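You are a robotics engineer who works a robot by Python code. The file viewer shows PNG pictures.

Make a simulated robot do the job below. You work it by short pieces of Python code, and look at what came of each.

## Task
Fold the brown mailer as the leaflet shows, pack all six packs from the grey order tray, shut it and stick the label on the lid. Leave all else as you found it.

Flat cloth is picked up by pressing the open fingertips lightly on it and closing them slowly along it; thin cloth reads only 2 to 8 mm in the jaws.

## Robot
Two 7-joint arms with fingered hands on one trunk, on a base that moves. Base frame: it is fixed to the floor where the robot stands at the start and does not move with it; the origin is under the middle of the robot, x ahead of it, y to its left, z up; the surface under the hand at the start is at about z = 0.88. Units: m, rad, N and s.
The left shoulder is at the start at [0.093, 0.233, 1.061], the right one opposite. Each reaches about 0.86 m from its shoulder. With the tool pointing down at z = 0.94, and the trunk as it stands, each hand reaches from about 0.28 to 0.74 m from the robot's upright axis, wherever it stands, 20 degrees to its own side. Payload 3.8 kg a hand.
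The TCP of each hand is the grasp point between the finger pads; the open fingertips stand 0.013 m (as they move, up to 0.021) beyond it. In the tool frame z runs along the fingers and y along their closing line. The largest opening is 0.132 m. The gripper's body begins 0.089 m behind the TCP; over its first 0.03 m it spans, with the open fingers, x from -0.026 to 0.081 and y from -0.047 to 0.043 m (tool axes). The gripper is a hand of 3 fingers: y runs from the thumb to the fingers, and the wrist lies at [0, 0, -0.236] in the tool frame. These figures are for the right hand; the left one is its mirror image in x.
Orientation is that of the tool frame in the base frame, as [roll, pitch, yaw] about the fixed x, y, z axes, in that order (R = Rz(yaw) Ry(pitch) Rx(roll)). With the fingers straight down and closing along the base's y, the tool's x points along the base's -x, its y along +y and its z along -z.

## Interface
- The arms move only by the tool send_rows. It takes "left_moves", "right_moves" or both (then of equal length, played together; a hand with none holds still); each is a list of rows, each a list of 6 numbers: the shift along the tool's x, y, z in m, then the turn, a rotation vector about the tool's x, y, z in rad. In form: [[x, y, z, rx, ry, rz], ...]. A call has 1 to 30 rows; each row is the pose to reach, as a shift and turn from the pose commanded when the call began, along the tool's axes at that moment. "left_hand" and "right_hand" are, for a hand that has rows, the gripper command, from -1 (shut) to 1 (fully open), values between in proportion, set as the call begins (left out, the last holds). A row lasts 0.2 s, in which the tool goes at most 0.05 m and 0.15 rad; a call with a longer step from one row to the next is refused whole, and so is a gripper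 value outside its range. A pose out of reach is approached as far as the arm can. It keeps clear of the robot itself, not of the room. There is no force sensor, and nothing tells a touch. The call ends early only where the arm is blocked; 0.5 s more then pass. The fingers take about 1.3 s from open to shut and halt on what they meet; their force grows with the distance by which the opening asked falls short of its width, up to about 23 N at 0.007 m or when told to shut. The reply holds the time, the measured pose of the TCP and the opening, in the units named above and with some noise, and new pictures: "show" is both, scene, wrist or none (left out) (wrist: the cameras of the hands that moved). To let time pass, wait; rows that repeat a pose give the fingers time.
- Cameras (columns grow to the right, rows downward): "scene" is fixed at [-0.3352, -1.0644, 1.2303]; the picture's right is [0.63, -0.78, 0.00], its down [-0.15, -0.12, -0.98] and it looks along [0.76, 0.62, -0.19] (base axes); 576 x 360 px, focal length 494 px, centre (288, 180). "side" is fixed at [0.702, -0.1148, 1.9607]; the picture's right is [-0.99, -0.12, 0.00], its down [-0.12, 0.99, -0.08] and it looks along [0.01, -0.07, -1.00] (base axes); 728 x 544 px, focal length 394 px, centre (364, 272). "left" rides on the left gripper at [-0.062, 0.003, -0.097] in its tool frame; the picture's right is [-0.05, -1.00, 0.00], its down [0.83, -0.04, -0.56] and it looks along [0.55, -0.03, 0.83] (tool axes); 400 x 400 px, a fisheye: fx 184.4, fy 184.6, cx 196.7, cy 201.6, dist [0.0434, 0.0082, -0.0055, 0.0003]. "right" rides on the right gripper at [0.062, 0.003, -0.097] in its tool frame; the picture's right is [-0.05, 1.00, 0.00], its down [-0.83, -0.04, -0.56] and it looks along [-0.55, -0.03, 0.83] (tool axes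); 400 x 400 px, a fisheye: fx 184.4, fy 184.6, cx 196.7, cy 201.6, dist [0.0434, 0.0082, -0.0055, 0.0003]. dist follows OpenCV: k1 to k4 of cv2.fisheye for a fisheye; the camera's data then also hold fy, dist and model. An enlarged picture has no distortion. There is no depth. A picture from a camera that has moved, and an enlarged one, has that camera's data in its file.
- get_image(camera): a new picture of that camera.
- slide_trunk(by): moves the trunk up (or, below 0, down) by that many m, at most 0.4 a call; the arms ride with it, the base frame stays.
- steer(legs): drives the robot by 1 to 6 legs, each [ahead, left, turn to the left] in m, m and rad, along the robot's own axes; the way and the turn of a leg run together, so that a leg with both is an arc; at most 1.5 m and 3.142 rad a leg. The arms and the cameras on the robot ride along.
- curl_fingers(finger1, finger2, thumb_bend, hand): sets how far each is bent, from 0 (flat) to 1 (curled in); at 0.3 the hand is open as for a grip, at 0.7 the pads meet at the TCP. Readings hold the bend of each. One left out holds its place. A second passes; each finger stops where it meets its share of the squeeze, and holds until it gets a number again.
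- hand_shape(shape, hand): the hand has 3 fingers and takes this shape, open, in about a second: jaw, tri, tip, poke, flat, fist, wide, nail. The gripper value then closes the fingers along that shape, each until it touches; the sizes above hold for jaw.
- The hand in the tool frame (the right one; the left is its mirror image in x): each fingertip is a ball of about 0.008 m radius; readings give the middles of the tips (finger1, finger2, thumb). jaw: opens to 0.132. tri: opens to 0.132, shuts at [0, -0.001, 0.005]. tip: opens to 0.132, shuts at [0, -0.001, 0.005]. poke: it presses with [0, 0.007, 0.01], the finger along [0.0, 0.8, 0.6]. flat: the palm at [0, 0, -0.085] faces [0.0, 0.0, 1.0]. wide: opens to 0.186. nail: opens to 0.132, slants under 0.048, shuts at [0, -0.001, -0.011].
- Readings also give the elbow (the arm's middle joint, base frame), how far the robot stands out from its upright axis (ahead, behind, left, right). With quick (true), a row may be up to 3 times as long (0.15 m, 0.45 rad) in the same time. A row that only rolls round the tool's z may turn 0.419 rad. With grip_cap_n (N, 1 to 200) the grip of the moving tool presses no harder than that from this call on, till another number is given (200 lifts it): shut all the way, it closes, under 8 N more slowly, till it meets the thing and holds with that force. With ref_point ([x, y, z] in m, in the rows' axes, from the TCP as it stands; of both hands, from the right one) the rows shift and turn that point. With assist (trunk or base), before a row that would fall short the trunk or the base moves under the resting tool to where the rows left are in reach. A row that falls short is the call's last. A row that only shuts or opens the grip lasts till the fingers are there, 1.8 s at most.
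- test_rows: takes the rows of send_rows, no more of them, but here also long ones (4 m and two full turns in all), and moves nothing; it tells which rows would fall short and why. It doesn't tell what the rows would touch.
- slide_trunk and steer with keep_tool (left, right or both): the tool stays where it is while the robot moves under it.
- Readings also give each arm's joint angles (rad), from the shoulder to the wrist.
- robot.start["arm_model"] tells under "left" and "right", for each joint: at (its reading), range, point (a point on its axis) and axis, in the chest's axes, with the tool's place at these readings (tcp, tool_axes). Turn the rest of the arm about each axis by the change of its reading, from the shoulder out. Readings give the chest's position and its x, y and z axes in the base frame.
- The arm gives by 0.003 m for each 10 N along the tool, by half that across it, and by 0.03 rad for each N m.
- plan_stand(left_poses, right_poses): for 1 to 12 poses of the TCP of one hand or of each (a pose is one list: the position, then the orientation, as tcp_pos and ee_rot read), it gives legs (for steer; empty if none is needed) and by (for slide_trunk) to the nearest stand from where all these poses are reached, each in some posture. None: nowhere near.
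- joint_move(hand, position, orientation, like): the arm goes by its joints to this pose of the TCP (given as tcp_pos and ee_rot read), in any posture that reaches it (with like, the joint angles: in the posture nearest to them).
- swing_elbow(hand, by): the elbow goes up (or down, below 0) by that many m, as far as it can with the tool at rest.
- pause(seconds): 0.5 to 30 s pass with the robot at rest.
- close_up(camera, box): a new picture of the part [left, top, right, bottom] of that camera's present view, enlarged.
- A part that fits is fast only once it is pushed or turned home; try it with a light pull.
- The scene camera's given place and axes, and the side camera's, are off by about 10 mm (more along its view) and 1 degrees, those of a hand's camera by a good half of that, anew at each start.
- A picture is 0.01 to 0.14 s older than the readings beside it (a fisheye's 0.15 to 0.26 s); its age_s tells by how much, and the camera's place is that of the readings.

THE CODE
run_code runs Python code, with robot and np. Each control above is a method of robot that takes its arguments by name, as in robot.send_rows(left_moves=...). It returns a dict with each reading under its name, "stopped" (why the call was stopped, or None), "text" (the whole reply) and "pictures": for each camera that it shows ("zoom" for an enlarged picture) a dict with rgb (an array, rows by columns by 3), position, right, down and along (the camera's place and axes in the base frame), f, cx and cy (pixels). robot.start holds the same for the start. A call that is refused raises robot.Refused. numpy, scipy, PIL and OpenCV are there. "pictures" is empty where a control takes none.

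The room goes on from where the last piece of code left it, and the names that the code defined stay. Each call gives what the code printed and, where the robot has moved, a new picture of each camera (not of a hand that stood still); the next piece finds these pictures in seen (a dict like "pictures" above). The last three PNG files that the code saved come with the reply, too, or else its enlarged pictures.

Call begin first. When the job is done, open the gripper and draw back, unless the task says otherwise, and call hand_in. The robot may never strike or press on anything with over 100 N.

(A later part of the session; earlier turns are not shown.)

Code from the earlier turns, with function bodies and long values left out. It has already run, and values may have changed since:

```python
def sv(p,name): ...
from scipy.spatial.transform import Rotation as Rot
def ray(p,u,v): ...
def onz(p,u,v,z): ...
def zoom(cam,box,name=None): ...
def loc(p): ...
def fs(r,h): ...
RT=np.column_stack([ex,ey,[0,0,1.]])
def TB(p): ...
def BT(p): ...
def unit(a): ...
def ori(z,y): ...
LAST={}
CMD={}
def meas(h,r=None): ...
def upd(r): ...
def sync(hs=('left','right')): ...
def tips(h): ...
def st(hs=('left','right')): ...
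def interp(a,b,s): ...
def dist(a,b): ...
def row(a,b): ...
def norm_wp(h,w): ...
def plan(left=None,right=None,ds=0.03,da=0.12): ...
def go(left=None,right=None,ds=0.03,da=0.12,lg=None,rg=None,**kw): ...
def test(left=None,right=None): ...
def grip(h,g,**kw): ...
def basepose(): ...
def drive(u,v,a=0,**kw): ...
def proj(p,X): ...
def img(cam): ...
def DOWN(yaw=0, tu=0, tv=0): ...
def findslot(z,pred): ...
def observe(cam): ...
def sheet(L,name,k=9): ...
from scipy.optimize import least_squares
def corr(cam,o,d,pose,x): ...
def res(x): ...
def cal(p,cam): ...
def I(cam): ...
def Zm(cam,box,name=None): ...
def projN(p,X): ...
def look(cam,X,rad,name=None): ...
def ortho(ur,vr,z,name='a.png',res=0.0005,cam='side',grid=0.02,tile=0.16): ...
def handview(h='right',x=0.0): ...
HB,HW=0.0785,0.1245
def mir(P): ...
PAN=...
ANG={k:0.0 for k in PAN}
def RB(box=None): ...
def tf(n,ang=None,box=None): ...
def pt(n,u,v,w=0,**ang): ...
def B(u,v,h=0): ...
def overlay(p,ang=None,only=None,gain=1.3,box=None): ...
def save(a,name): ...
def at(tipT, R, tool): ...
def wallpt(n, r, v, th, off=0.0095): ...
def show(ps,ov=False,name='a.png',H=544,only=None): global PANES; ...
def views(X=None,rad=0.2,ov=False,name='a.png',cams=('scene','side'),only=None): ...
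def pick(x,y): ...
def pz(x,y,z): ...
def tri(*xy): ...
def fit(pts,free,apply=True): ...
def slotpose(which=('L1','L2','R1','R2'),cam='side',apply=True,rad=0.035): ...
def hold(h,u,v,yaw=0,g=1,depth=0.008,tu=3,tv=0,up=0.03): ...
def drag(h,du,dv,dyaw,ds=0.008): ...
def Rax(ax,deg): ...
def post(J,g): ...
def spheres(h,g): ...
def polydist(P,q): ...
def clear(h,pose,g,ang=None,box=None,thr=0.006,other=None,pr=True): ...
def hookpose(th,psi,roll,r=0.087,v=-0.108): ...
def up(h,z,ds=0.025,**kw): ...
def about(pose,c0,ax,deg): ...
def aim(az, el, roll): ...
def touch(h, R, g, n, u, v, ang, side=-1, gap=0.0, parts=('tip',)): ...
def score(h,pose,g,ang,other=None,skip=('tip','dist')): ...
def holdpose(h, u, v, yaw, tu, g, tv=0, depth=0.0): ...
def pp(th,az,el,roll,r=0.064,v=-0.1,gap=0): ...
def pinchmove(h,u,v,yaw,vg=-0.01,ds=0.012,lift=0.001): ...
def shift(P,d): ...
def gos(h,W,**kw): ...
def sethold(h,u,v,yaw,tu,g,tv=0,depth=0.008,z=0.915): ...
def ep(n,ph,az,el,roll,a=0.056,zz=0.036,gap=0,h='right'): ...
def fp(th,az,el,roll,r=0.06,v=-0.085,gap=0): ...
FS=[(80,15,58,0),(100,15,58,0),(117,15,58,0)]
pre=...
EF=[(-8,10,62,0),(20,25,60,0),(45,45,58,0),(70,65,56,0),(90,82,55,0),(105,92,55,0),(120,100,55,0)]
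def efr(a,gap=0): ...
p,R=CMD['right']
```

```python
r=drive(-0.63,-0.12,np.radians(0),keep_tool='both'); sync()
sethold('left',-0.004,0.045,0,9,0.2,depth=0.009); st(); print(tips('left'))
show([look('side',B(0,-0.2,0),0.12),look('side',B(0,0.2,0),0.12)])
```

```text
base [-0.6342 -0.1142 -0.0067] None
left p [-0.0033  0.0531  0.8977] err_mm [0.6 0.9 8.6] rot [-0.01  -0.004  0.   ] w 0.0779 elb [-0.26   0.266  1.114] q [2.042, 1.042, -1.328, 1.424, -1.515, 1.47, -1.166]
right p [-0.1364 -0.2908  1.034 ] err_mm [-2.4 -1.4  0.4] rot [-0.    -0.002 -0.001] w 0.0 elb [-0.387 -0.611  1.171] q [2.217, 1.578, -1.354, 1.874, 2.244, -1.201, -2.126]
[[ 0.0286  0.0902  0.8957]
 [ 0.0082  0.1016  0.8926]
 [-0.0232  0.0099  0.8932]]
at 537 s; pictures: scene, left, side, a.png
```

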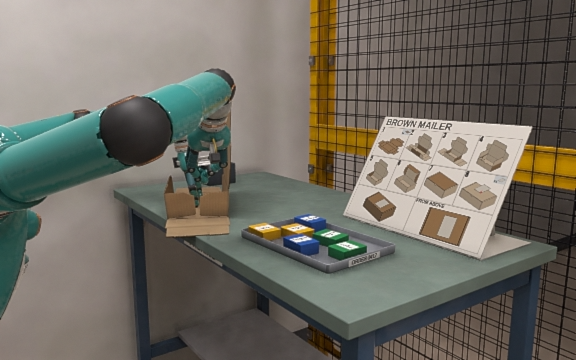

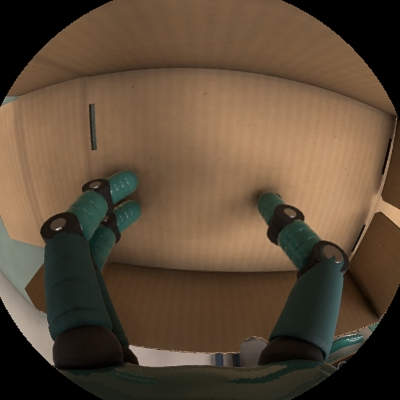

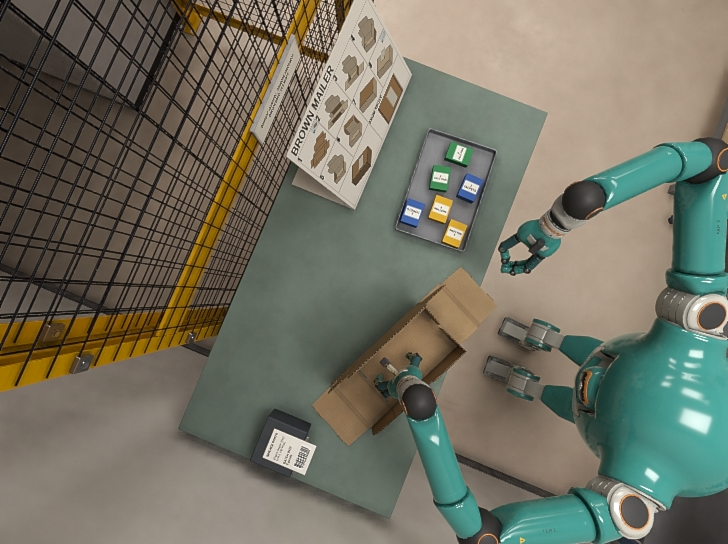

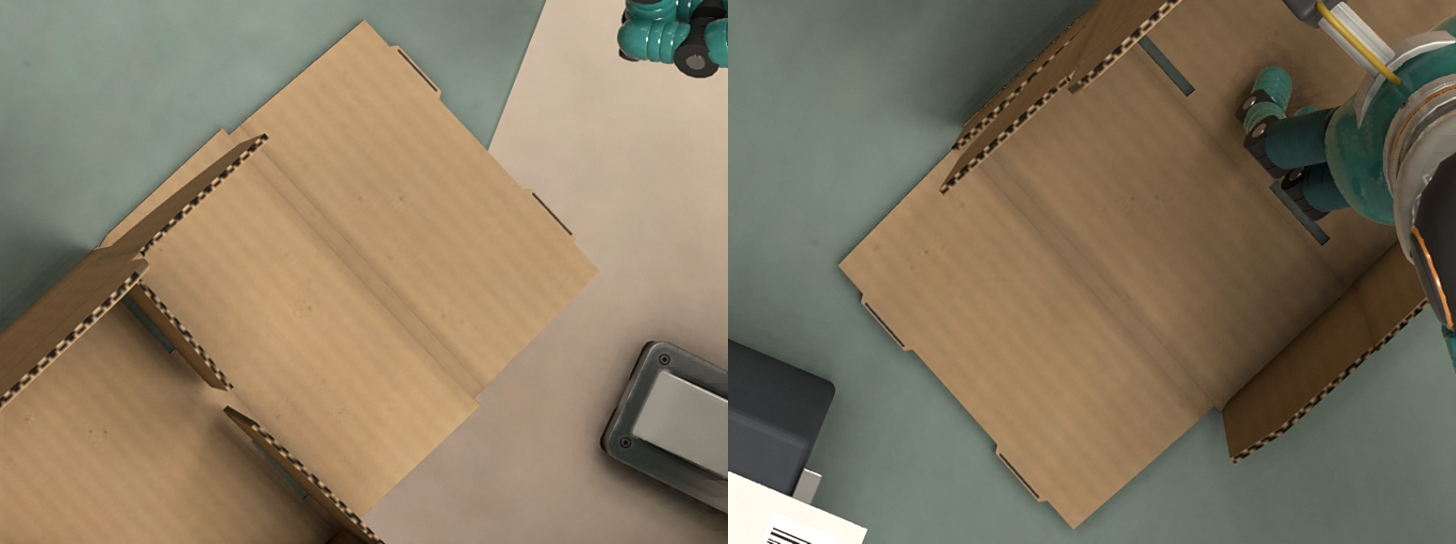

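```python
fit([('innerR',.073,-.2738,364,21),('innerR',-.073,-.2738,598,269),('innerL',.073,.2738,839,265),('innerL',-.073,.2738,1074,528)],['u','v','yaw'])
def sang(S,al,ph): return {'side'+S:al,'spine'+S:ph/2,'inner'+S:ph/2}
def stageA(h,S,al,ph,el,rho,u0,az=0):
    s=1 if S=='L' else -1; ang=sang(S,al,ph); R=aim(-90*s+az,el,90); Rn,t=tf('inner'+S,ang); nrm=-Rn[:,2]
    sp=[(cc,r) for nm,cc,r in spheres(h,-1) if nm[0]=='f']; tip=np.array([0,0.003,0.0046])
    X0=Rn@np.array([u0,s*(0.2033+rho),0])+t
    for off in np.arange(0.06,0.005,-0.0005):
        p=X0+nrm*off-R@tip
        if min(polydist(PAN['inner'+S][3],Rn.T@(p+R@cc-t))-r for cc,r in sp)<=0: break
    return (p,R)
def stageB(h,S,al,ph,rho,ro,u0=-0.012,lean=6,sq=0.0):
    s=1 if S=='L' else -1; ang=sang(S,al,ph)
    Ip=pt('inner'+S,u0,s*(0.2033+rho),-0.0095,**ang); Op=pt('side'+S,u0,s*(HW+ro),-0.0095,**ang)
    y=Ip-Op; sep=np.linalg.norm(y); y/=sep; ub=RB()[:,0]; z=np.cross(y,ub)*(-s)
    R=ori(z,y); R=Rax(y,0)@R
    Rl=Rax(y,lean)@R
    if Rl[:,2]@ub<0: Rl=Rax(y,-lean)@R
    return ((Ip+Op)/2-Rl[:,2]*0.005,Rl),float(np.clip((sep-sq-0.016)/0.066-1,-1,1))
AS=[(0,0,0,0.052,-0.045),(10,6,0,0.048,-0.045),(20,10,0,0.044,-0.042),(32,14,2,0.04,-0.036),(45,17,5,0.038,-0.028),(60,20,8,0.036,-0.02),(75,22,10,0.035,-0.014),(88,25,12,0.035,-0.012)]
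LH=('left',CMD['left'],0.2)
for a in AS:
    P_=stageA('right','R',*a); print(a[:2],P_[0],end=''); clear('right',P_,-1,sang('R',*a[:2]),other=LH,thr=0.005)
BS=[(90,30,0.036,0.05),(90,45,0.038,0.048),(90,60,0.04,0.046),(90,75,0.042,0.044),(90,90,0.043,0.042),(90,110,0.044,0.04),(90,130,0.045,0.037),(90,150,0.046,0.033),(90,165,0.047,0.03),(90,180,0.048,0.028)]
for b_ in BS:
    P_,g=stageB('right','R',*b_); print(b_[:2],round(g,2),np.round(RB().T@P_[1][:,2],2),end=''); clear('right',P_,g,sang('R',*b_[:2]),other=LH,thr=0.005)
save(np.zeros((8,8,3),np.uint8),'a.png')
```

```text
{'u': -0.0164, 'v': 0.0092, 'yaw': -25.2967} res [1.1 1.3 1.1 0.9]
(0, 0) [-0.1682 -0.2065  0.85  ]    f1mid/innerR:-0 f2mid/innerR:-0 f1dist/innerR:4 f2dist/innerR:4
(10, 6) [-0.1681 -0.2064  0.8847]    f1mid/innerR:-0 f2mid/innerR:-0 f1dist/innerR:2 f2dist/innerR:2
(20, 10) [-0.1616 -0.1996  0.9146]    f1mid/innerR:-0 f2mid/innerR:-0 f1dist/innerR:0 f2dist/innerR:0
(32, 14) [-0.1487 -0.1864  0.9436]    f2dist/innerR:-0 f1dist/innerR:-0 f1mid/innerR:1 f2mid/innerR:1 f1tip/innerR:4 f2tip/innerR:4
(45, 17) [-0.1317 -0.1692  0.9679]    f1dist/innerR:-0 f2dist/innerR:-0 f1tip/innerR:0 f2tip/innerR:0 f1mid/innerR:3 f2mid/innerR:3 thtip/innerR:5
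(60, 20) [-0.1129 -0.1481  0.9852]    f1tip/innerR:-0 f2tip/innerR:-0 f2dist/innerR:1 f1dist/innerR:1 thtip/innerR:3
(75, 22) [-0.0948 -0.1239  0.9951]    f1tip/innerR:-0 f2tip/innerR:-0 thtip/innerR:2 f1dist/innerR:2 f2dist/innerR:2
(88, 25) [-0.0811 -0.0996  0.9976]    f1tip/innerR:-0 f2tip/innerR:-0 thtip/innerR:0 f2dist/innerR:3 f1dist/innerR:3 thdist/innerR:4
(90, 30) -0.21 [ 0.1   0.95 -0.31]    f1tip/innerR:-1 thtip/sideR:1 f2tip/innerR:1 f1dist/innerR:3
(90, 45) -0.16 [ 0.1   0.89 -0.45]    f1tip/innerR:-2 thtip/sideR:1 f2tip/innerR:1 f1dist/innerR:3
(90, 60) -0.13 [ 0.1   0.81 -0.58]    f1tip/innerR:-2 f2tip/innerR:1 thtip/sideR:1 f1dist/innerR:3
(90, 75) -0.12 [ 0.1   0.72 -0.69]    f1tip/innerR:-2 f2tip/innerR:1 thtip/sideR:1 f1dist/innerR:4 thdist/sideR:5
(90, 90) -0.15 [ 0.1   0.61 -0.79]    f1tip/innerR:-1 f2tip/innerR:1 thtip/sideR:1 f1dist/innerR:4 thdist/sideR:4
(90, 110) -0.23 [ 0.1   0.45 -0.89]    f1tip/innerR:-1 thtip/sideR:0 f2tip/innerR:1 thdist/sideR:3 f1dist/innerR:4
(90, 130) -0.36 [ 0.1   0.28 -0.95]    f1tip/innerR:-1 thtip/sideR:-0 f2tip/innerR:0 thdist/sideR:2 f1dist/innerR:4
(90, 150) -0.52 [ 0.1   0.12 -0.99]    f1tip/innerR:-2 thtip/sideR:-1 f2tip/innerR:-1 thdist/sideR:1 f1dist/innerR:3 f2dist/innerR:4 thtip/earFR:4
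(90, 165) -0.68 [ 0.1   0.01 -0.99]    f1tip/innerR:-3 thtip/sideR:-3 f2tip/innerR:-2 thdist/sideR:-1 f1dist/innerR:2 f2dist/innerR:2 thtip/earFR:3 thdist/earFR:4
(90, 180) -0.85 [ 0.1  -0.14 -0.98]    thtip/sideR:-4 f1tip/innerR:-4 f2tip/innerR:-4 thdist/sideR:-3 f1tip/earFR:-3 f2tip/earFR:-0 f1dist/innerR:0 f2tip/earBR:0 f2dist/innerR:1
at 537 s; pictures: a.png
```

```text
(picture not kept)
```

```python
A0=stageA('right','R',*AS[0])
pre=[(np.array([-0.19,-0.26,0.99]),aim(90,25,70)),shift(A0,[0,-0.04,0.03]),shift(A0,[0,-0.04,-0.005]),shift(A0,[0,0,-0.005])]
for w in plan(right=pre,ds=0.03,da=0.3)['right']: clear('right',w,-1,thr=0.008)
r=test(right=pre+[stageA('right','R',*a) for a in AS]+[stageB('right','R',*b_)[0] for b_ in BS])
save(np.zeros((8,8,3),np.uint8),'a.png')
```

```text
f1mid/innerR:4 f2mid/innerR:4
every row is in reach
right fingertips at the last pose, as now bent (base frame): [[0.48, -0.046, 0.912], [0.498, -0.062, 0.913], [0.489, -0.055, 0.915]]
at 537 s; pictures: scene, side, a.png
```

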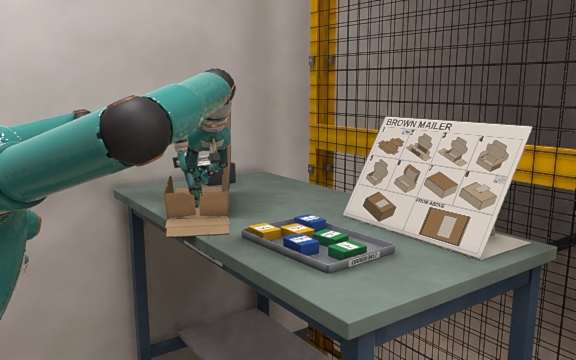

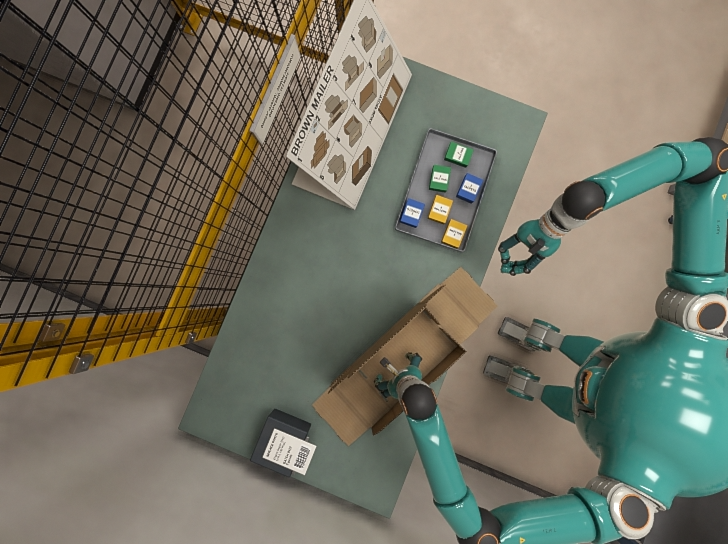

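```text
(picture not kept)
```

```python
for w in pre:
    ok=go(right=w,ds=0.02); st(['right'])
    if not ok: break
if ok: go(right=[stageA('right','R',*a) for a in AS[:5]],ds=0.008,da=0.06)
upd(robot.pause(seconds=0.5)); st()
ANG.update(sang('R',45,17)); views(B(0,-0.15,0.06),0.16,ov=True,cams=('scene','side'));
```

```text
right p [-0.1925 -0.2613  0.9898] err_mm [-2.5 -1.3 -0.2] rot [ 0.006 -0.003 -0.003] w 0.0 elb [-0.491 -0.66   1.156] q [1.888, 1.925, -1.457, 2.398, 2.555, -0.3, -1.264]
STOPPED stopped in row 6 (right hand): the arm was blocked; the commanded pose is now the measured one
t: 545.5
left_tcp_pos: [0.6052, 0.0647, 0.8991]
left_ee_rot: [3.113, 0.166, 2.417]
left_width: 0.0816
left_shape: jaw
left_bend: [0.46, 0.45, 0.45]
left_fingertips: [[-0.012, 0.0472, 0.0052], [0.0124, 0.0496, 0.0061], [0.0003, -0.0526, 0.0041]]
left_joint angles: [2.363, 1.107, -1.4, 1.412, -1.388, 1.587, -1.173]
left_elbow: [0.4222, 0.3393, 1.0803]
right_tcp_pos: [0.3384, -0.1746, 0.9048]
right_ee_rot: [1.777, 0.046, 2.404]
right_width: 0.0
right_shape: jaw
right_bend: [0.73, 0.73, 0.73]
right_fingertips: [[0.0119, 0.0002, 0.0029], [-0.0121, 0.0, 0.0039], [0.0001, -0.0012, 0.0015]]
right_join
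right p [-0.1932 -0.2524  0.9048] err_mm [0. 0. 0.] rot [0. 0. 0.] w 0.0 elb [-0.503 -0.67   1.011] q [2.978, 2.101, -2.573, 2.47, 2.88, -0.194, -1.492]
left p [-0.0018  0.0503  0.8988] err_mm [ 2.1 -1.9  9.7] rot [-0.01  -0.007  0.004] w 0.0796 elb [-0.252  0.265  1.08 ] q [2.363, 1.107, -1.4, 1.414, -1.386, 1.585, -1.173]
right p [-0.1951 -0.2519  0.9061] err_mm [-1.9  0.5  1.3] rot [-0.002  0.001 -0.   ] w 0.0 elb [-0.503 -0.67   1.011] q [2.979, 2.103, -2.576, 2.47, 2.88, -0.192, -1.494]
at 546 s; pictures: scene, right, side, a.png
```

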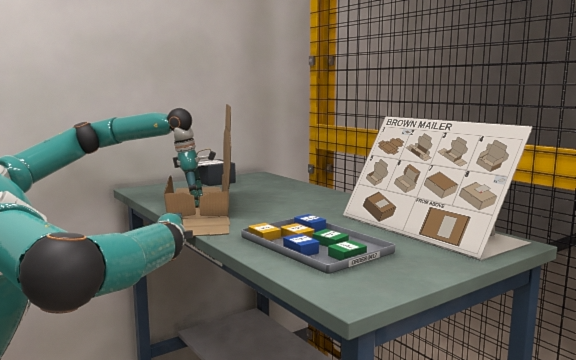

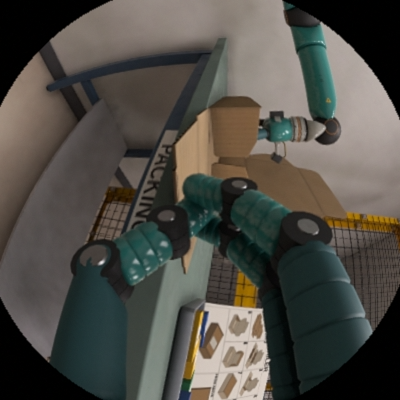

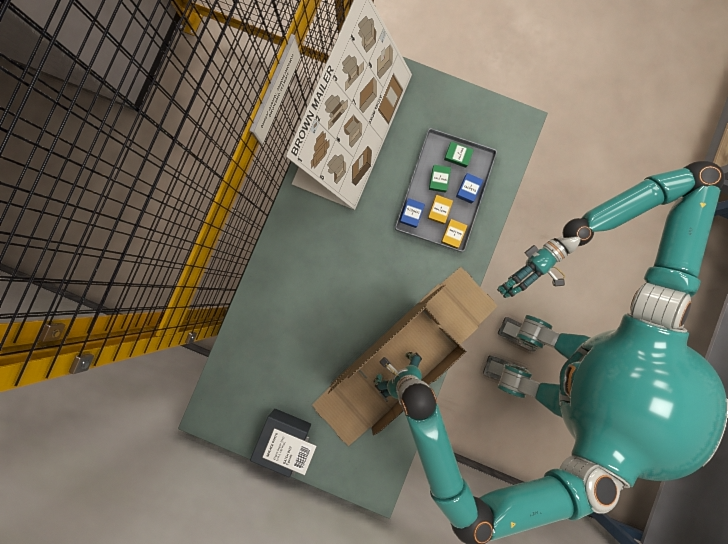

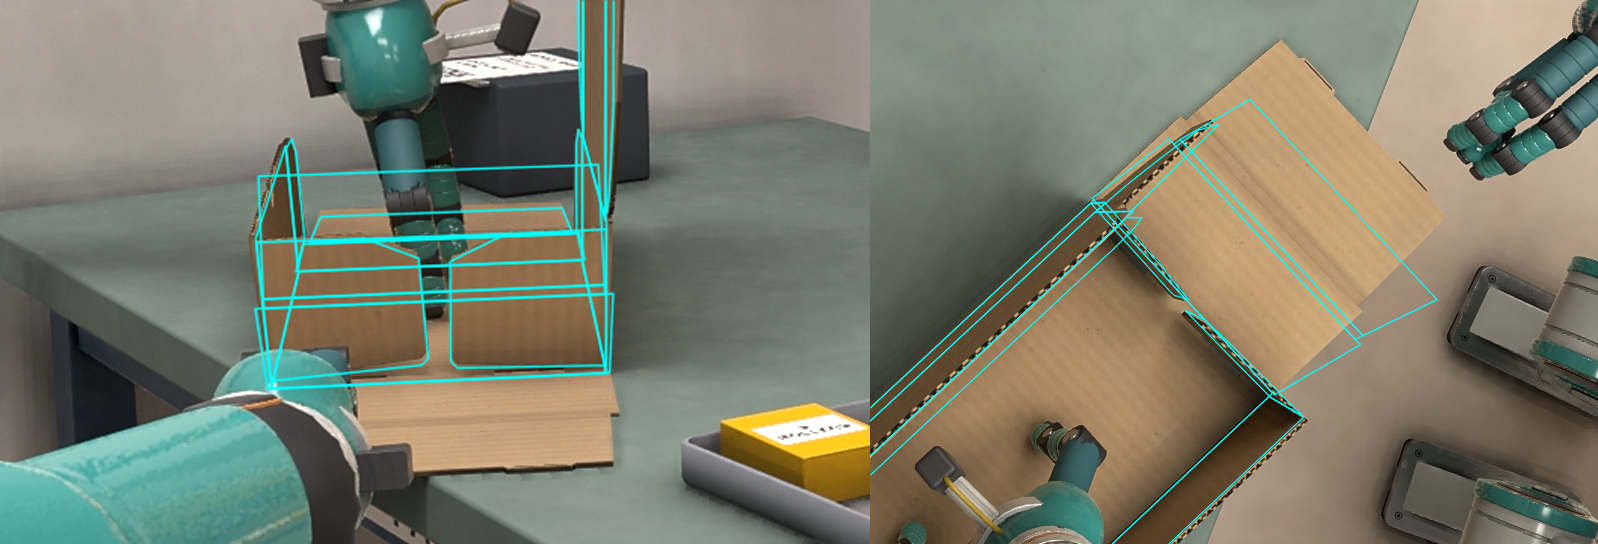

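```python
ANG.update(sang('R',0,0))
print(LAST['trunk travel left (down, up)'],BT(LAST['chest position']))
r=upd(robot.swing_elbow(hand='right',by=-0.25)); print(r['text'][:150]); st()
print(LAST['trunk travel left (down, up)'],BT(LAST['chest position']))
save(np.zeros((8,8,3),np.uint8),'a.png')
```

```text
[-0.268, 0.214] [-0.573  -0.1174  0.9714]
t: 546.5
left_tcp_pos: [0.605, 0.0647, 0.8987]
left_ee_rot: [3.115, 0.167, 2.418]
left_width: 0.0794
left_shape: jaw
left_bend: [0.46, 0.46, 0.46]
lef
left p [-0.0017  0.0503  0.8987] err_mm [ 2.2 -1.9  9.6] rot [-0.01  -0.006  0.004] w 0.0794 elb [-0.252  0.265  1.08 ] q [2.361, 1.107, -1.4, 1.414, -1.386, 1.585, -1.173]
right p [-0.1951 -0.2519  0.9061] err_mm [-1.9  0.5  1.3] rot [-0.002  0.001 -0.   ] w 0.0 elb [-0.503 -0.67   1.011] q [2.979, 2.103, -2.576, 2.47, 2.88, -0.192, -1.494]
[-0.268, 0.214] [-0.573  -0.1174  0.9714]
at 547 s; pictures: scene, side, a.png
```

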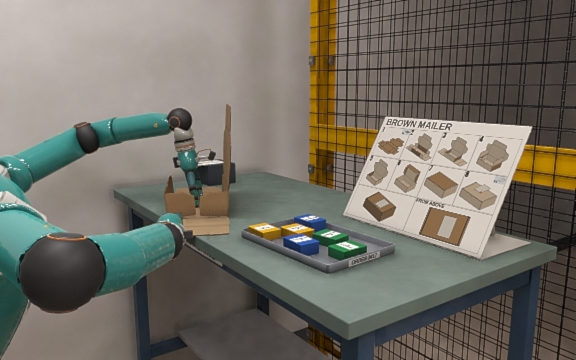

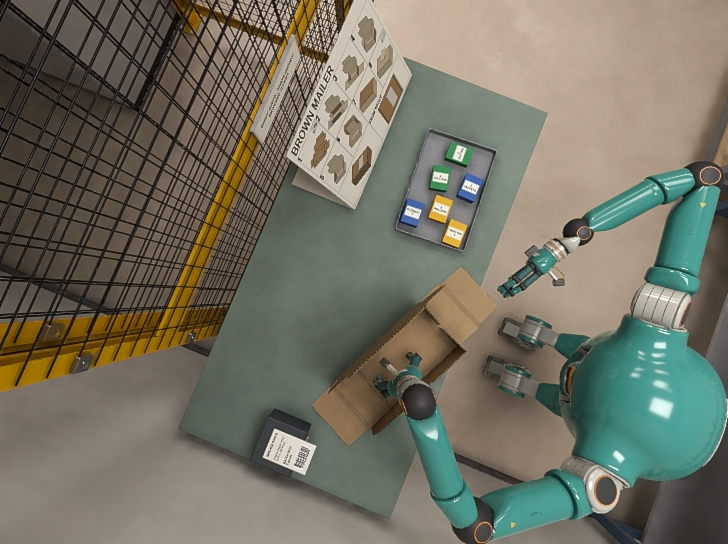

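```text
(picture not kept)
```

```python
AM=robot.start['arm_model']
def chest():
    return BT(LAST['chest position']), RT.T@np.array(LAST['chest axes']).T
def fk(h,q,ch=None):
    m=AM[h]; cp,cR=ch or chest(); R=np.eye(3); t=np.zeros(3); pts=[]
    for i in range(7):
        a=np.array(m['axis'][i]); p0=np.array(m['point'][i]); pts.append(cp+cR@(R@p0+t))
        Q=Rot.from_rotvec(unit(a)*(q[i]-m['at'][i])).as_matrix(); t=t+R@(p0-Q@p0); R=R@Q
    return cp+cR@(R@np.array(m['tcp'])+t), cR@R@np.array(m['tool_axes']).T, np.array(pts)
for h in('left','right'):
    p,R,pts=fk(h,LAST[h+'_joint angles']); print(p-meas(h)[0],np.abs(R-meas(h)[1]).max(),pts[3],BT(LAST[h+'_elbow']),pts[1])
def ik(h,pose,q0,ez=None,ch=None):
    rg=np.array(AM[h]['range'])
    def f(q):
        p,R,pts=fk(h,q,ch); e=list((p-pose[0])*100)+list(Rot.from_matrix(R@pose[1].T).as_rotvec()*30)
        if ez is not None: e.append((pts[3][2]-ez)*10)
        return np.r_[e,(q-q0)*0.03]
    s=least_squares(f,np.clip(q0,rg[:,0]+0.02,rg[:,1]-0.02),bounds=(rg[:,0]+0.01,rg[:,1]-0.01)); p,R,pts=fk(h,s.x,ch)
    return s.x,dist((p,R),pose),pts[3]
for ez in (0.72,0.78,0.85,0.92):
    q,e,el=ik('right',pre[1],np.array([0.8,1.0,-0.5,2.0,1.5,-0.6,0]),ez); print(ez,np.round(q,2),np.round(e,3),el)
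save(np.zeros((8,8,3),np.uint8),'a.png')
```

```text
[-0.0004  0.0006 -0.0013] 0.0021731779146220154 [-0.2538  0.2642  1.076 ] [-0.2522  0.2649  1.0803] [-0.5244  0.1149  0.9796]
[ 0.0012 -0.0013 -0.0014] 0.001536464263886539 [-0.5034 -0.6703  1.0102] [-0.503  -0.6703  1.0106] [-0.5333 -0.3486  0.9902]
0.72 [ 0.53  0.79  0.24  2.37  1.76 -0.8  -0.62] [0. 0.] [-0.5082 -0.5772  0.72  ]
0.78 [ 0.47  1.04  0.15  2.37  1.94 -0.53 -0.74] [0. 0.] [-0.5097 -0.6283  0.78  ]
0.85 [ 0.44  1.29  0.04  2.36  2.37 -0.3  -1.11] [0. 0.] [-0.5017 -0.6617  0.8498]
0.92 [ 0.44  1.42 -0.02  2.36  2.85 -0.23 -1.56] [0.    0.002] [-0.4941 -0.6714  0.8885]
at 547 s; pictures: a.png
```

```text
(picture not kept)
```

```python
up('left',1.02); p,R=CMD['left']
r=upd(robot.steer(legs=[[-0.28,0,0]])); print(basepose(),r['stopped'])
r=upd(robot.slide_trunk(by=0.08)); sync(); print(BT(LAST['chest position'])); st()
def jmove(h,pose,like=None):
    a=dict(hand=h,position=[float(x) for x in TB(pose[0])],orientation=[float(x) for x in Rot.from_matrix(RT@pose[1]).as_euler('xyz')])
    if like is not None: a['like']=[float(x) for x in like]
    r=upd(robot.joint_move(**a)); print(r['stopped']); sync([h])
tg=(pre[1][0]+[-0.28+0.03,0,0.03],pre[1][1])
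q,e,el=ik('right',tg,np.array([0.5,0.9,0.2,2.3,1.8,-0.7,-0.66]),0.80); print(np.round(q,2),e,el)
jmove('right',tg,q); st()
save(np.zeros((8,8,3),np.uint8),'a.png')
```

```text
[-0.8777 -0.1162 -0.0007] stopped in leg 1: the robot was blocked (the scanner: something stands in the base's way); the commanded pose is now the measured one
[-0.8307 -0.1154  1.043 ]
left p [-0.2476  0.0569  1.1079] err_mm [0. 0. 0.] rot [0. 0. 0.] w 0.0794 elb [-0.507  0.205  1.187] q [2.403, 0.911, -1.138, 0.986, -1.501, 1.93, -1.354]
right p [-0.448  -0.2496  1.0127] err_mm [0. 0. 0.] rot [0. 0. 0.] w 0.0 elb [-0.765 -0.668  1.09 ] q [2.932, 2.1, -2.513, 2.477, 2.862, -0.195, -1.463]
[ 0.39  0.81  0.13  2.29  1.87 -0.71 -0.85] (np.float64(1.5216020494157822e-07), np.float64(6.829448250710612e-07)) [-0.7834 -0.584   0.8   ]
None
left p [-0.2492  0.0566  1.1089] err_mm [-1.6 -0.3  1. ] rot [-0.     0.004  0.001] w 0.0794 elb [-0.501  0.205  1.186] q [2.402, 0.899, -1.112, 0.97, -1.522, 1.951, -1.36]
right p [-0.4359 -0.2426  0.9095] err_mm [0. 0. 0.] rot [0. 0. 0.] w 0.0 elb [-0.712 -0.67   1.021] q [0.696, 1.625, -0.627, 2.304, 0.845, 0.389, 0.379]
at 562 s; pictures: scene, right, left, side, a.png
```

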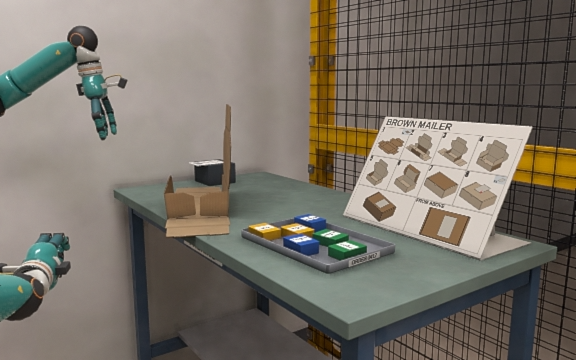

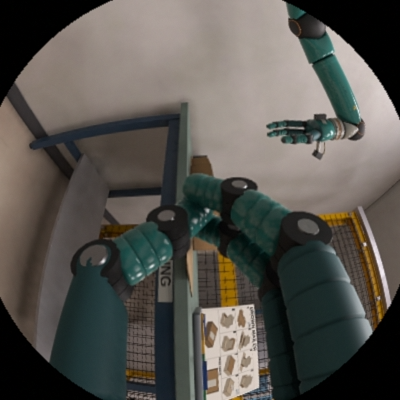

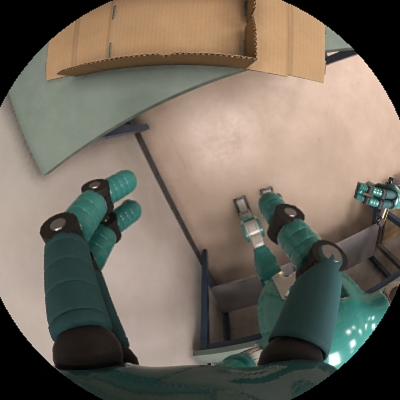

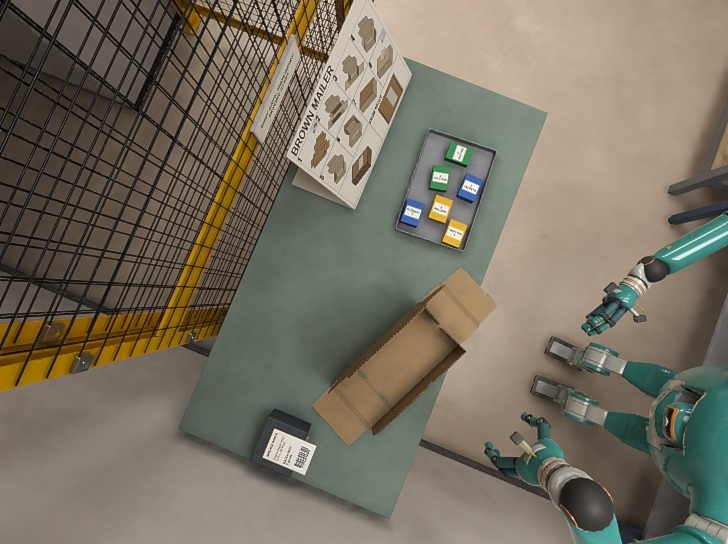

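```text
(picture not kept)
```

```python
off=np.array([basepose()[0]+0.634,basepose()[1]+0.114,0])
def so(P): return (P[0]+off,P[1])
AZ=[-15,-15,-15,-15,-15,-15,-12,-8]
path=[pre[2],pre[3]]+[stageA('right','R',*a,az=z) for a,z in zip(AS,AZ)]+[stageB('right','R',*b_)[0] for b_ in BS]
for i,w in enumerate(path):
    ok=go(right=so(w),ds=0.02,da=0.1); print(i,LAST['right_joint angles'],np.round(BT(LAST['right_elbow'])-off,2),round(BT(LAST['chest position'])[2],3))
    if not ok: break
save(np.zeros((8,8,3),np.uint8),'a.png')
```

```text
0 [0.721, 1.489, -0.775, 2.171, 0.681, 0.436, 0.389] [-0.46 -0.66  0.98] 1.042
1 [0.82, 1.363, -0.806, 2.152, 0.66, 0.305, 0.394] [-0.44 -0.64  0.94] 1.042
2 [0.424, 0.967, -0.332, 2.32, 0.675, -0.15, 0.138] [-0.53 -0.61  0.83] 1.042
3 [0.449, 0.974, -0.25, 2.396, 0.7, -0.26, 0.194] [-0.52 -0.61  0.83] 1.042
4 [0.511, 0.937, -0.195, 2.431, 0.749, -0.382, 0.195] [-0.5  -0.6   0.82] 1.042
5 [0.651, 0.916, -0.178, 2.447, 0.756, -0.552, 0.274] [-0.46 -0.58  0.83] 1.042
6 [0.82, 0.909, -0.195, 2.431, 0.778, -0.716, 0.351] [-0.42 -0.57  0.84] 1.042
7 [1.002, 0.88, -0.257, 2.375, 0.789, -0.852, 0.398] [-0.37 -0.55  0.85] 1.042
8 [1.138, 0.862, -0.321, 2.274, 0.867, -0.869, 0.367] [-0.34 -0.54  0.87] 1.042
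9 [1.241, 0.846, -0.393, 2.161, 0.981, -0.845, 0.274] [-0.32 -0.52  0.88] 1.042
10 [1.265, 0.88, -0.447, 2.128, 1.059, -0.876, 0.197] [-0.31 -0.53  0.9 ] 1.042
11 [1.405, 0.883, -0.506, 2.084, 1.114, -1.044, 0.229] [-0.29 -0.51  0.93] 1.042
12 [1.534, 0.864, -0.571, 2.018, 1.168, -1.192, 0.237] [-0.27 -0.5   0.95] 1.042
13 [1.655, 0.829, -0.637, 1.932, 1.225, -1.332, 0.236] [-0.25 -0.48  0.98] 1.042
14 [1.752, 0.785, -0.698, 1.843, 1.267, -1.45, 0.223] [-0.24 -0.46  1.  ] 1.042
15 [1.869, 0.71, -0.78, 1.698, 1.321, -1.602, 0.197] [-0.23 -0.42  1.02] 1.042
16 [1.958, 0.634, -0.855, 1.553, 1.356, -1.731, 0.159] [-0.22 -0.39  1.04] 1.042
17 [2.059, 0.59, -0.988, 1.424, 1.429, -1.784, 0.126] [-0.22 -0.36  1.07] 1.042
18 [2.121, 0.545, -1.087, 1.319, 1.484, -1.826, 0.091] [-0.22 -0.34  1.08] 1.043
19 [2.239, 0.485, -1.278, 1.171, 1.614, -1.841, 0.03] [-0.22 -0.32  1.11] 1.041
at 579 s; pictures: scene, right, side, a.png
```

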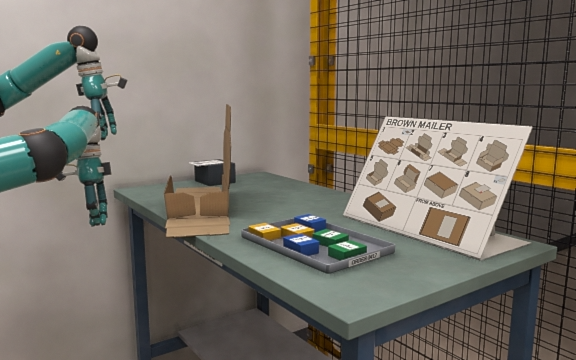

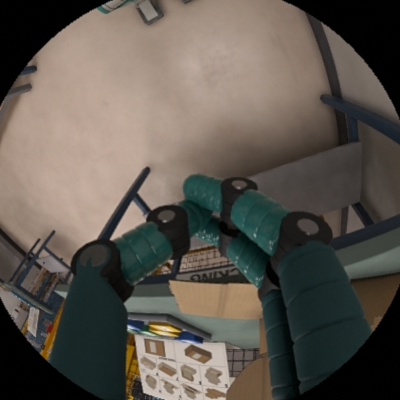

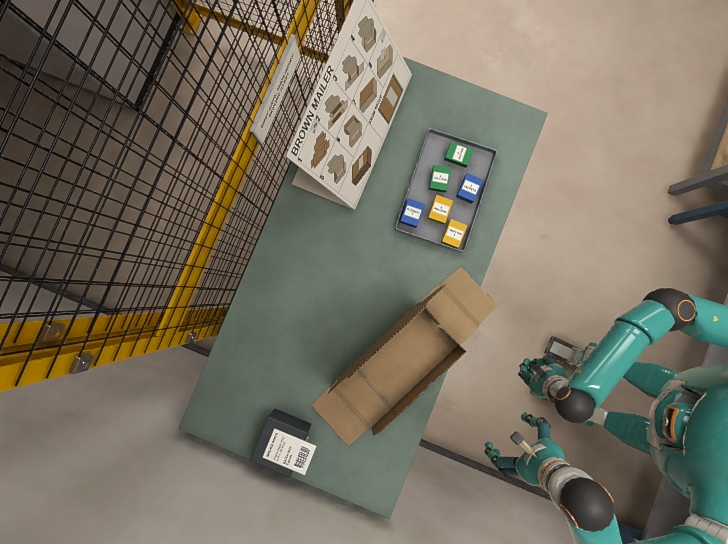

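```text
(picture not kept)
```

```python
go(right=[so(w) for w in path[2:-1][::-1]],ds=0.03,da=0.12); st(['right'])
go(right=so(shift(path[2],[-0.03,-0.04,-0.005])),ds=0.02); st(['right'])
p,R=CMD['left']; go(left=(p+[-0.03,0,-0.07],R))
drive(-0.634,-0.114,0); sync(); st()
sethold('left',-0.004,0.045,0,9,0.2,depth=0.009); st()
views(B(0,-0.15,0.06),0.16,ov=True,cams=('scene','side'));
```

```text
right p [-0.4147 -0.2099  0.8479] err_mm [-1.8 -1.8  0.9] rot [-0.002  0.001  0.002] w 0.0 elb [-0.763 -0.615  0.844] q [0.443, 1.023, -0.382, 2.321, 0.215, -0.112, 0.614]
right p [-0.4557 -0.2331  0.843 ] err_mm [ 1.4 -1.7  1. ] rot [-0.003  0.003  0.003] w 0.0 elb [-0.814 -0.628  0.859] q [0.227, 1.059, -0.278, 2.402, 0.192, -0.03, 0.597]
base [-0.635  -0.1105  0.0013] None
left p [-0.0367  0.0577  1.0395] err_mm [0. 0. 0.] rot [0. 0. 0.] w 0.0794 elb [-0.274  0.263  1.163] q [2.306, 1.077, -1.218, 1.372, -1.396, 1.775, -1.162]
right p [-0.2145 -0.2311  0.8429] err_mm [0. 0. 0.] rot [0. 0. 0.] w 0.0 elb [-0.568 -0.629  0.858] q [0.23, 1.061, -0.276, 2.402, 0.194, -0.031, 0.599]
left p [0.0008 0.0512 0.8973] err_mm [ 1.6 -0.4  8.2] rot [-0.012 -0.006  0.005] w 0.0784 elb [-0.256  0.263  1.097] q [2.065, 1.023, -1.265, 1.395, -1.536, 1.529, -1.162]
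right p [-0.2147 -0.2314  0.8428] err_mm [-0.2 -0.3 -0.1] rot [0.    0.    0.001] w 0.0 elb [-0.571 -0.627  0.858] q [0.23, 1.061, -0.278, 2.402, 0.194, -0.03, 0.597]
at 594 s; pictures: scene, right, left, side, a.png
```

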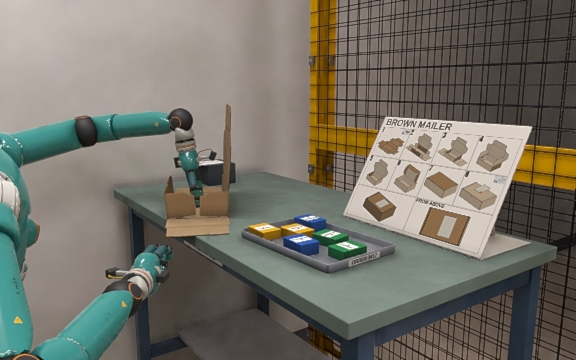

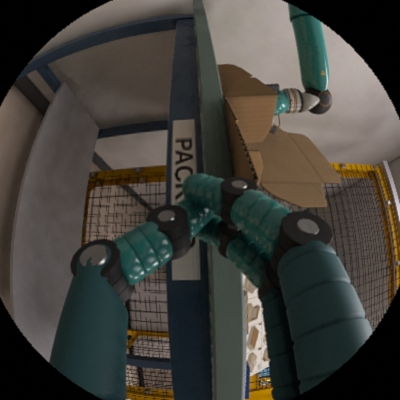

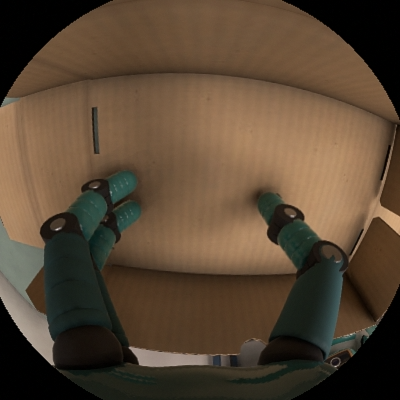

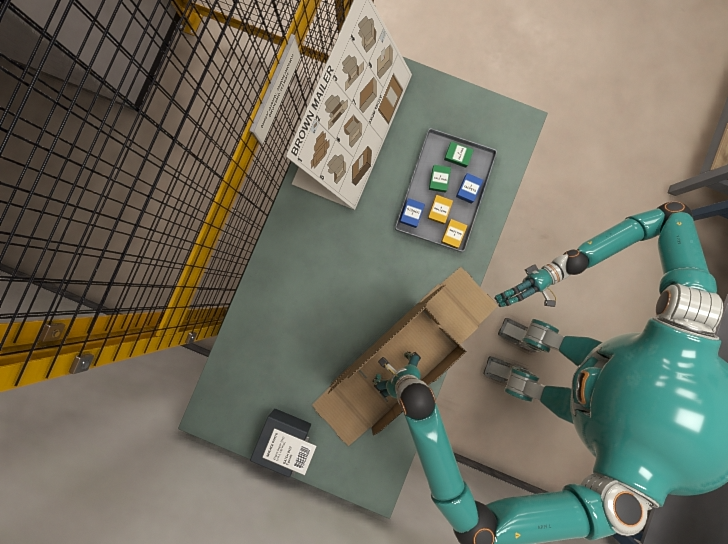

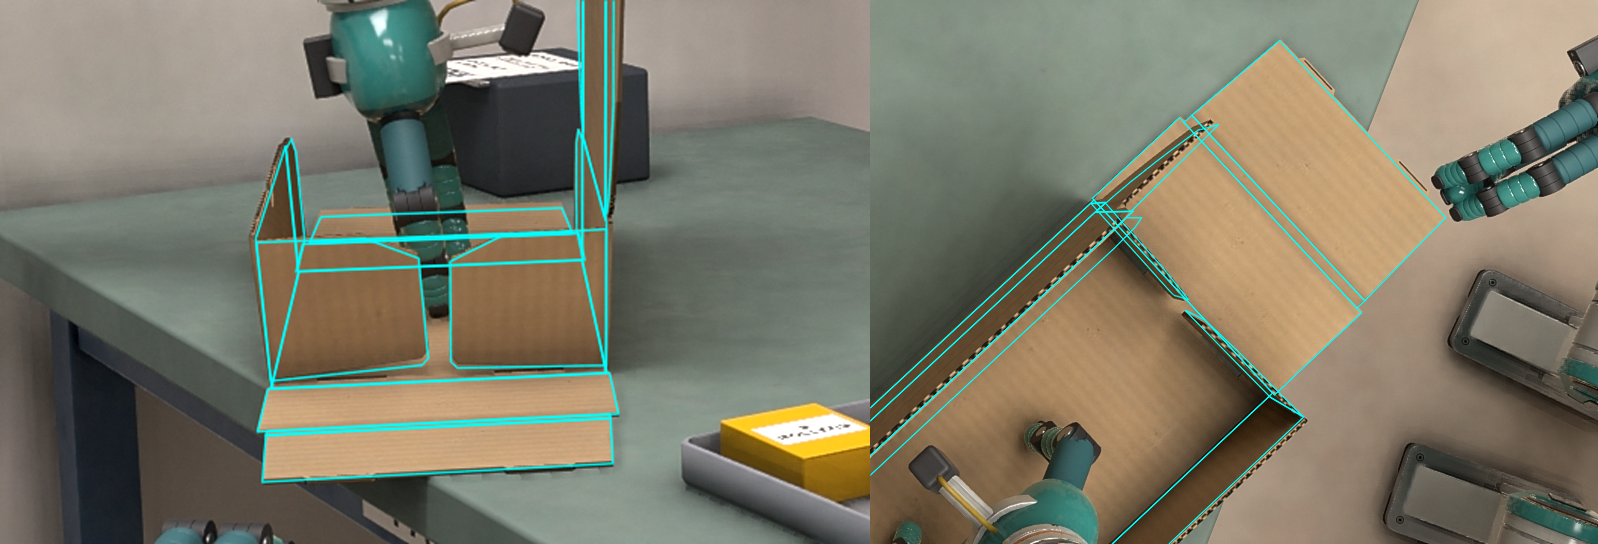

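```python
go(right=shift(path[2],[0,0,-0.005]),ds=0.015); st(['right'])
go(right=path[2:8],ds=0.008,da=0.06); upd(robot.pause(seconds=0.5)); st()
ANG.update(sang('R',60,20)); views(B(0,-0.15,0.06),0.16,ov=True,cams=('scene','side'),only=['base','sideR','spineR','innerR']);
```

```text
right p [-0.1697 -0.208   0.8429] err_mm [-0.5 -2.1  0.9] rot [-0.     0.     0.002] w 0.0 elb [-0.516 -0.612  0.836] q [0.452, 1.016, -0.393, 2.302, 0.216, -0.098, 0.606]
left p [0.0008 0.0511 0.8975] err_mm [ 1.6 -0.5  8.4] rot [-0.009 -0.007  0.004] w 0.0805 elb [-0.252  0.263  1.093] q [2.066, 1.021, -1.267, 1.393, -1.538, 1.532, -1.161]
right p [-0.1153 -0.1525  0.9854] err_mm [-0.  -2.4  0.7] rot [ 0.005 -0.003  0.005] w 0.0 elb [-0.365 -0.597  0.926] q [1.119, 1.141, -0.485, 2.379, 0.614, -0.635, 0.74]
at 602 s; pictures: scene, right, side, a.png
```

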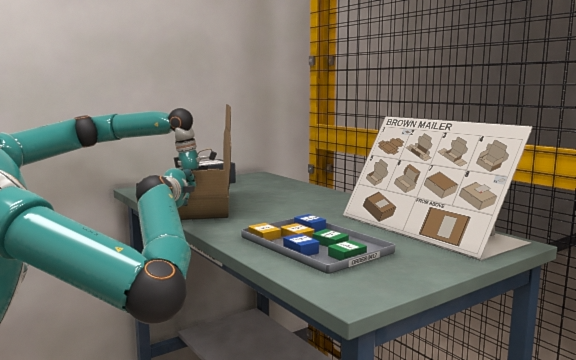

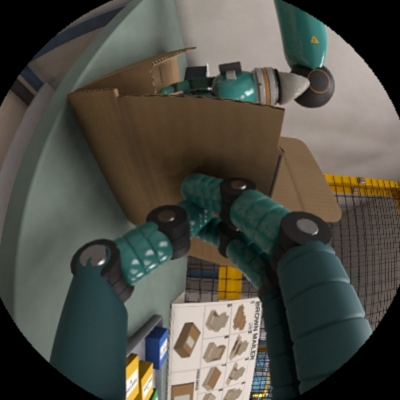

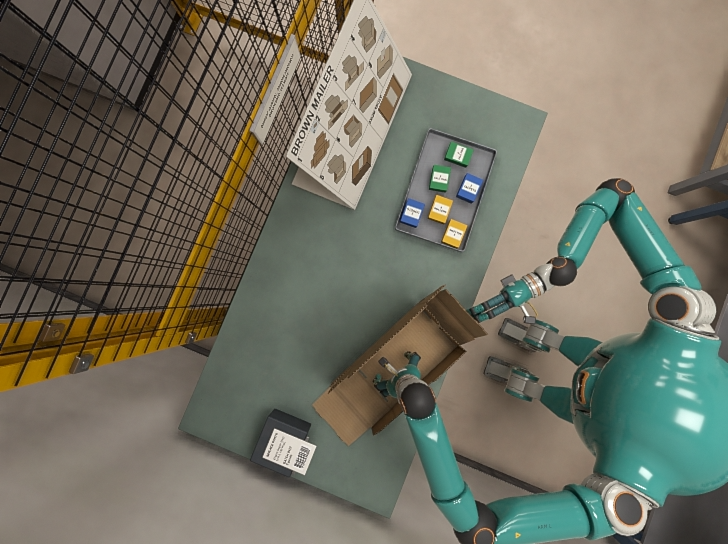

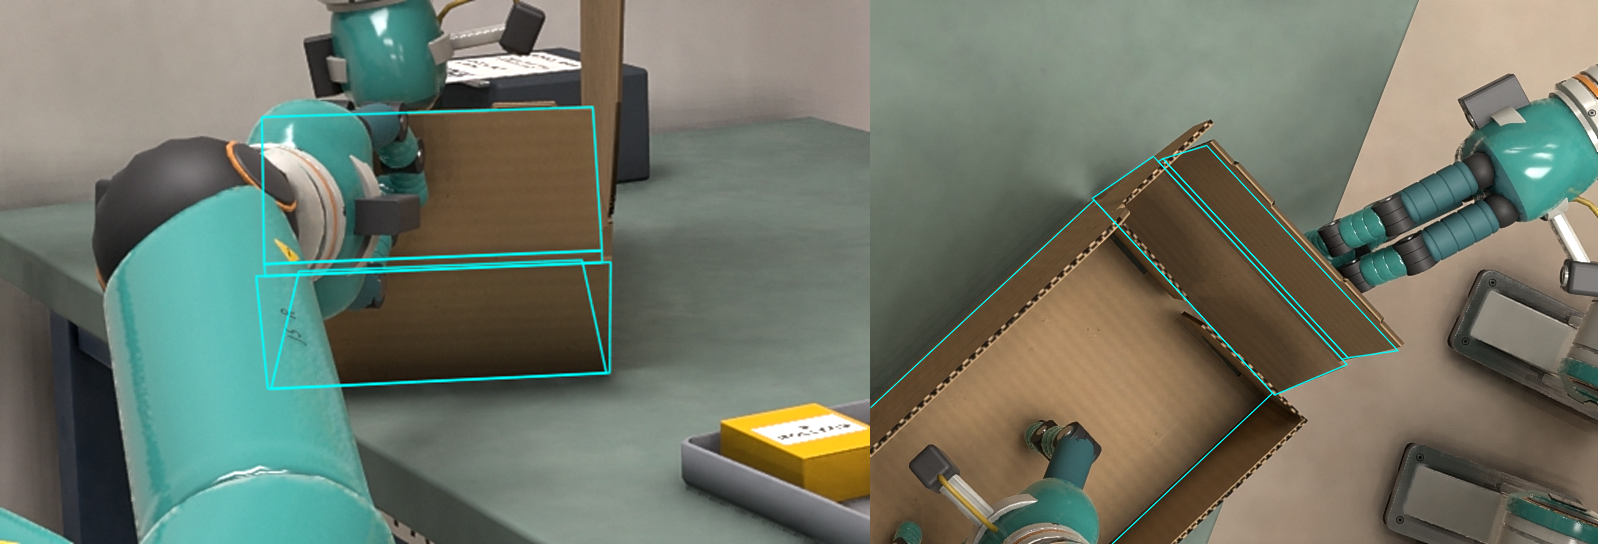

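```python
go(right=path[8:10],ds=0.008,da=0.06)
def runB(h,S,seq,**kw):
    for b_ in seq:
        P_,g=stageB(h,S,*b_,**kw)
        if not go(**{h:P_,h[0]+'g':g},ds=0.008,da=0.08): return False
    return True
runB('right','R',[(88,25,0.032,0.071),(88,25,0.034,0.06)]+BS[:5]); upd(robot.pause(seconds=0.5)); st(); fs(LAST,'right')
ANG.update(sang('R',90,90)); views(B(0,-0.11,0.06),0.13,ov=True,cams=('scene','side'),only=['base','sideR','spineR','innerR']);
show([look('left',B(0,-0.11,0.05),0.1),look('right',B(0,-0.11,0.06),0.06)],name='b.png')
```

```text
left p [0.0007 0.051  0.8977] err_mm [ 1.6 -0.6  8.6] rot [-0.006 -0.01   0.003] w 0.0802 elb [-0.257  0.262  1.098] q [2.061, 1.018, -1.272, 1.393, -1.541, 1.527, -1.157]
right p [-0.074  -0.0836  0.9554] err_mm [ 0.1 -0.1  2.3] rot [ 0.005 -0.002  0.002] w 0.0568 elb [-0.248 -0.48   1.068] q [1.943, 0.942, -1.012, 1.854, 1.41, -1.187, 0.284]
right [0.53, 0.53, 0.53] [[0.0114, 0.0371, 0.0055], [-0.0124, 0.0363, 0.0047], [0.001, -0.038, 0.0038]] 0.0568 None
at 611 s; pictures: scene, right, side, a.png, b.png
```

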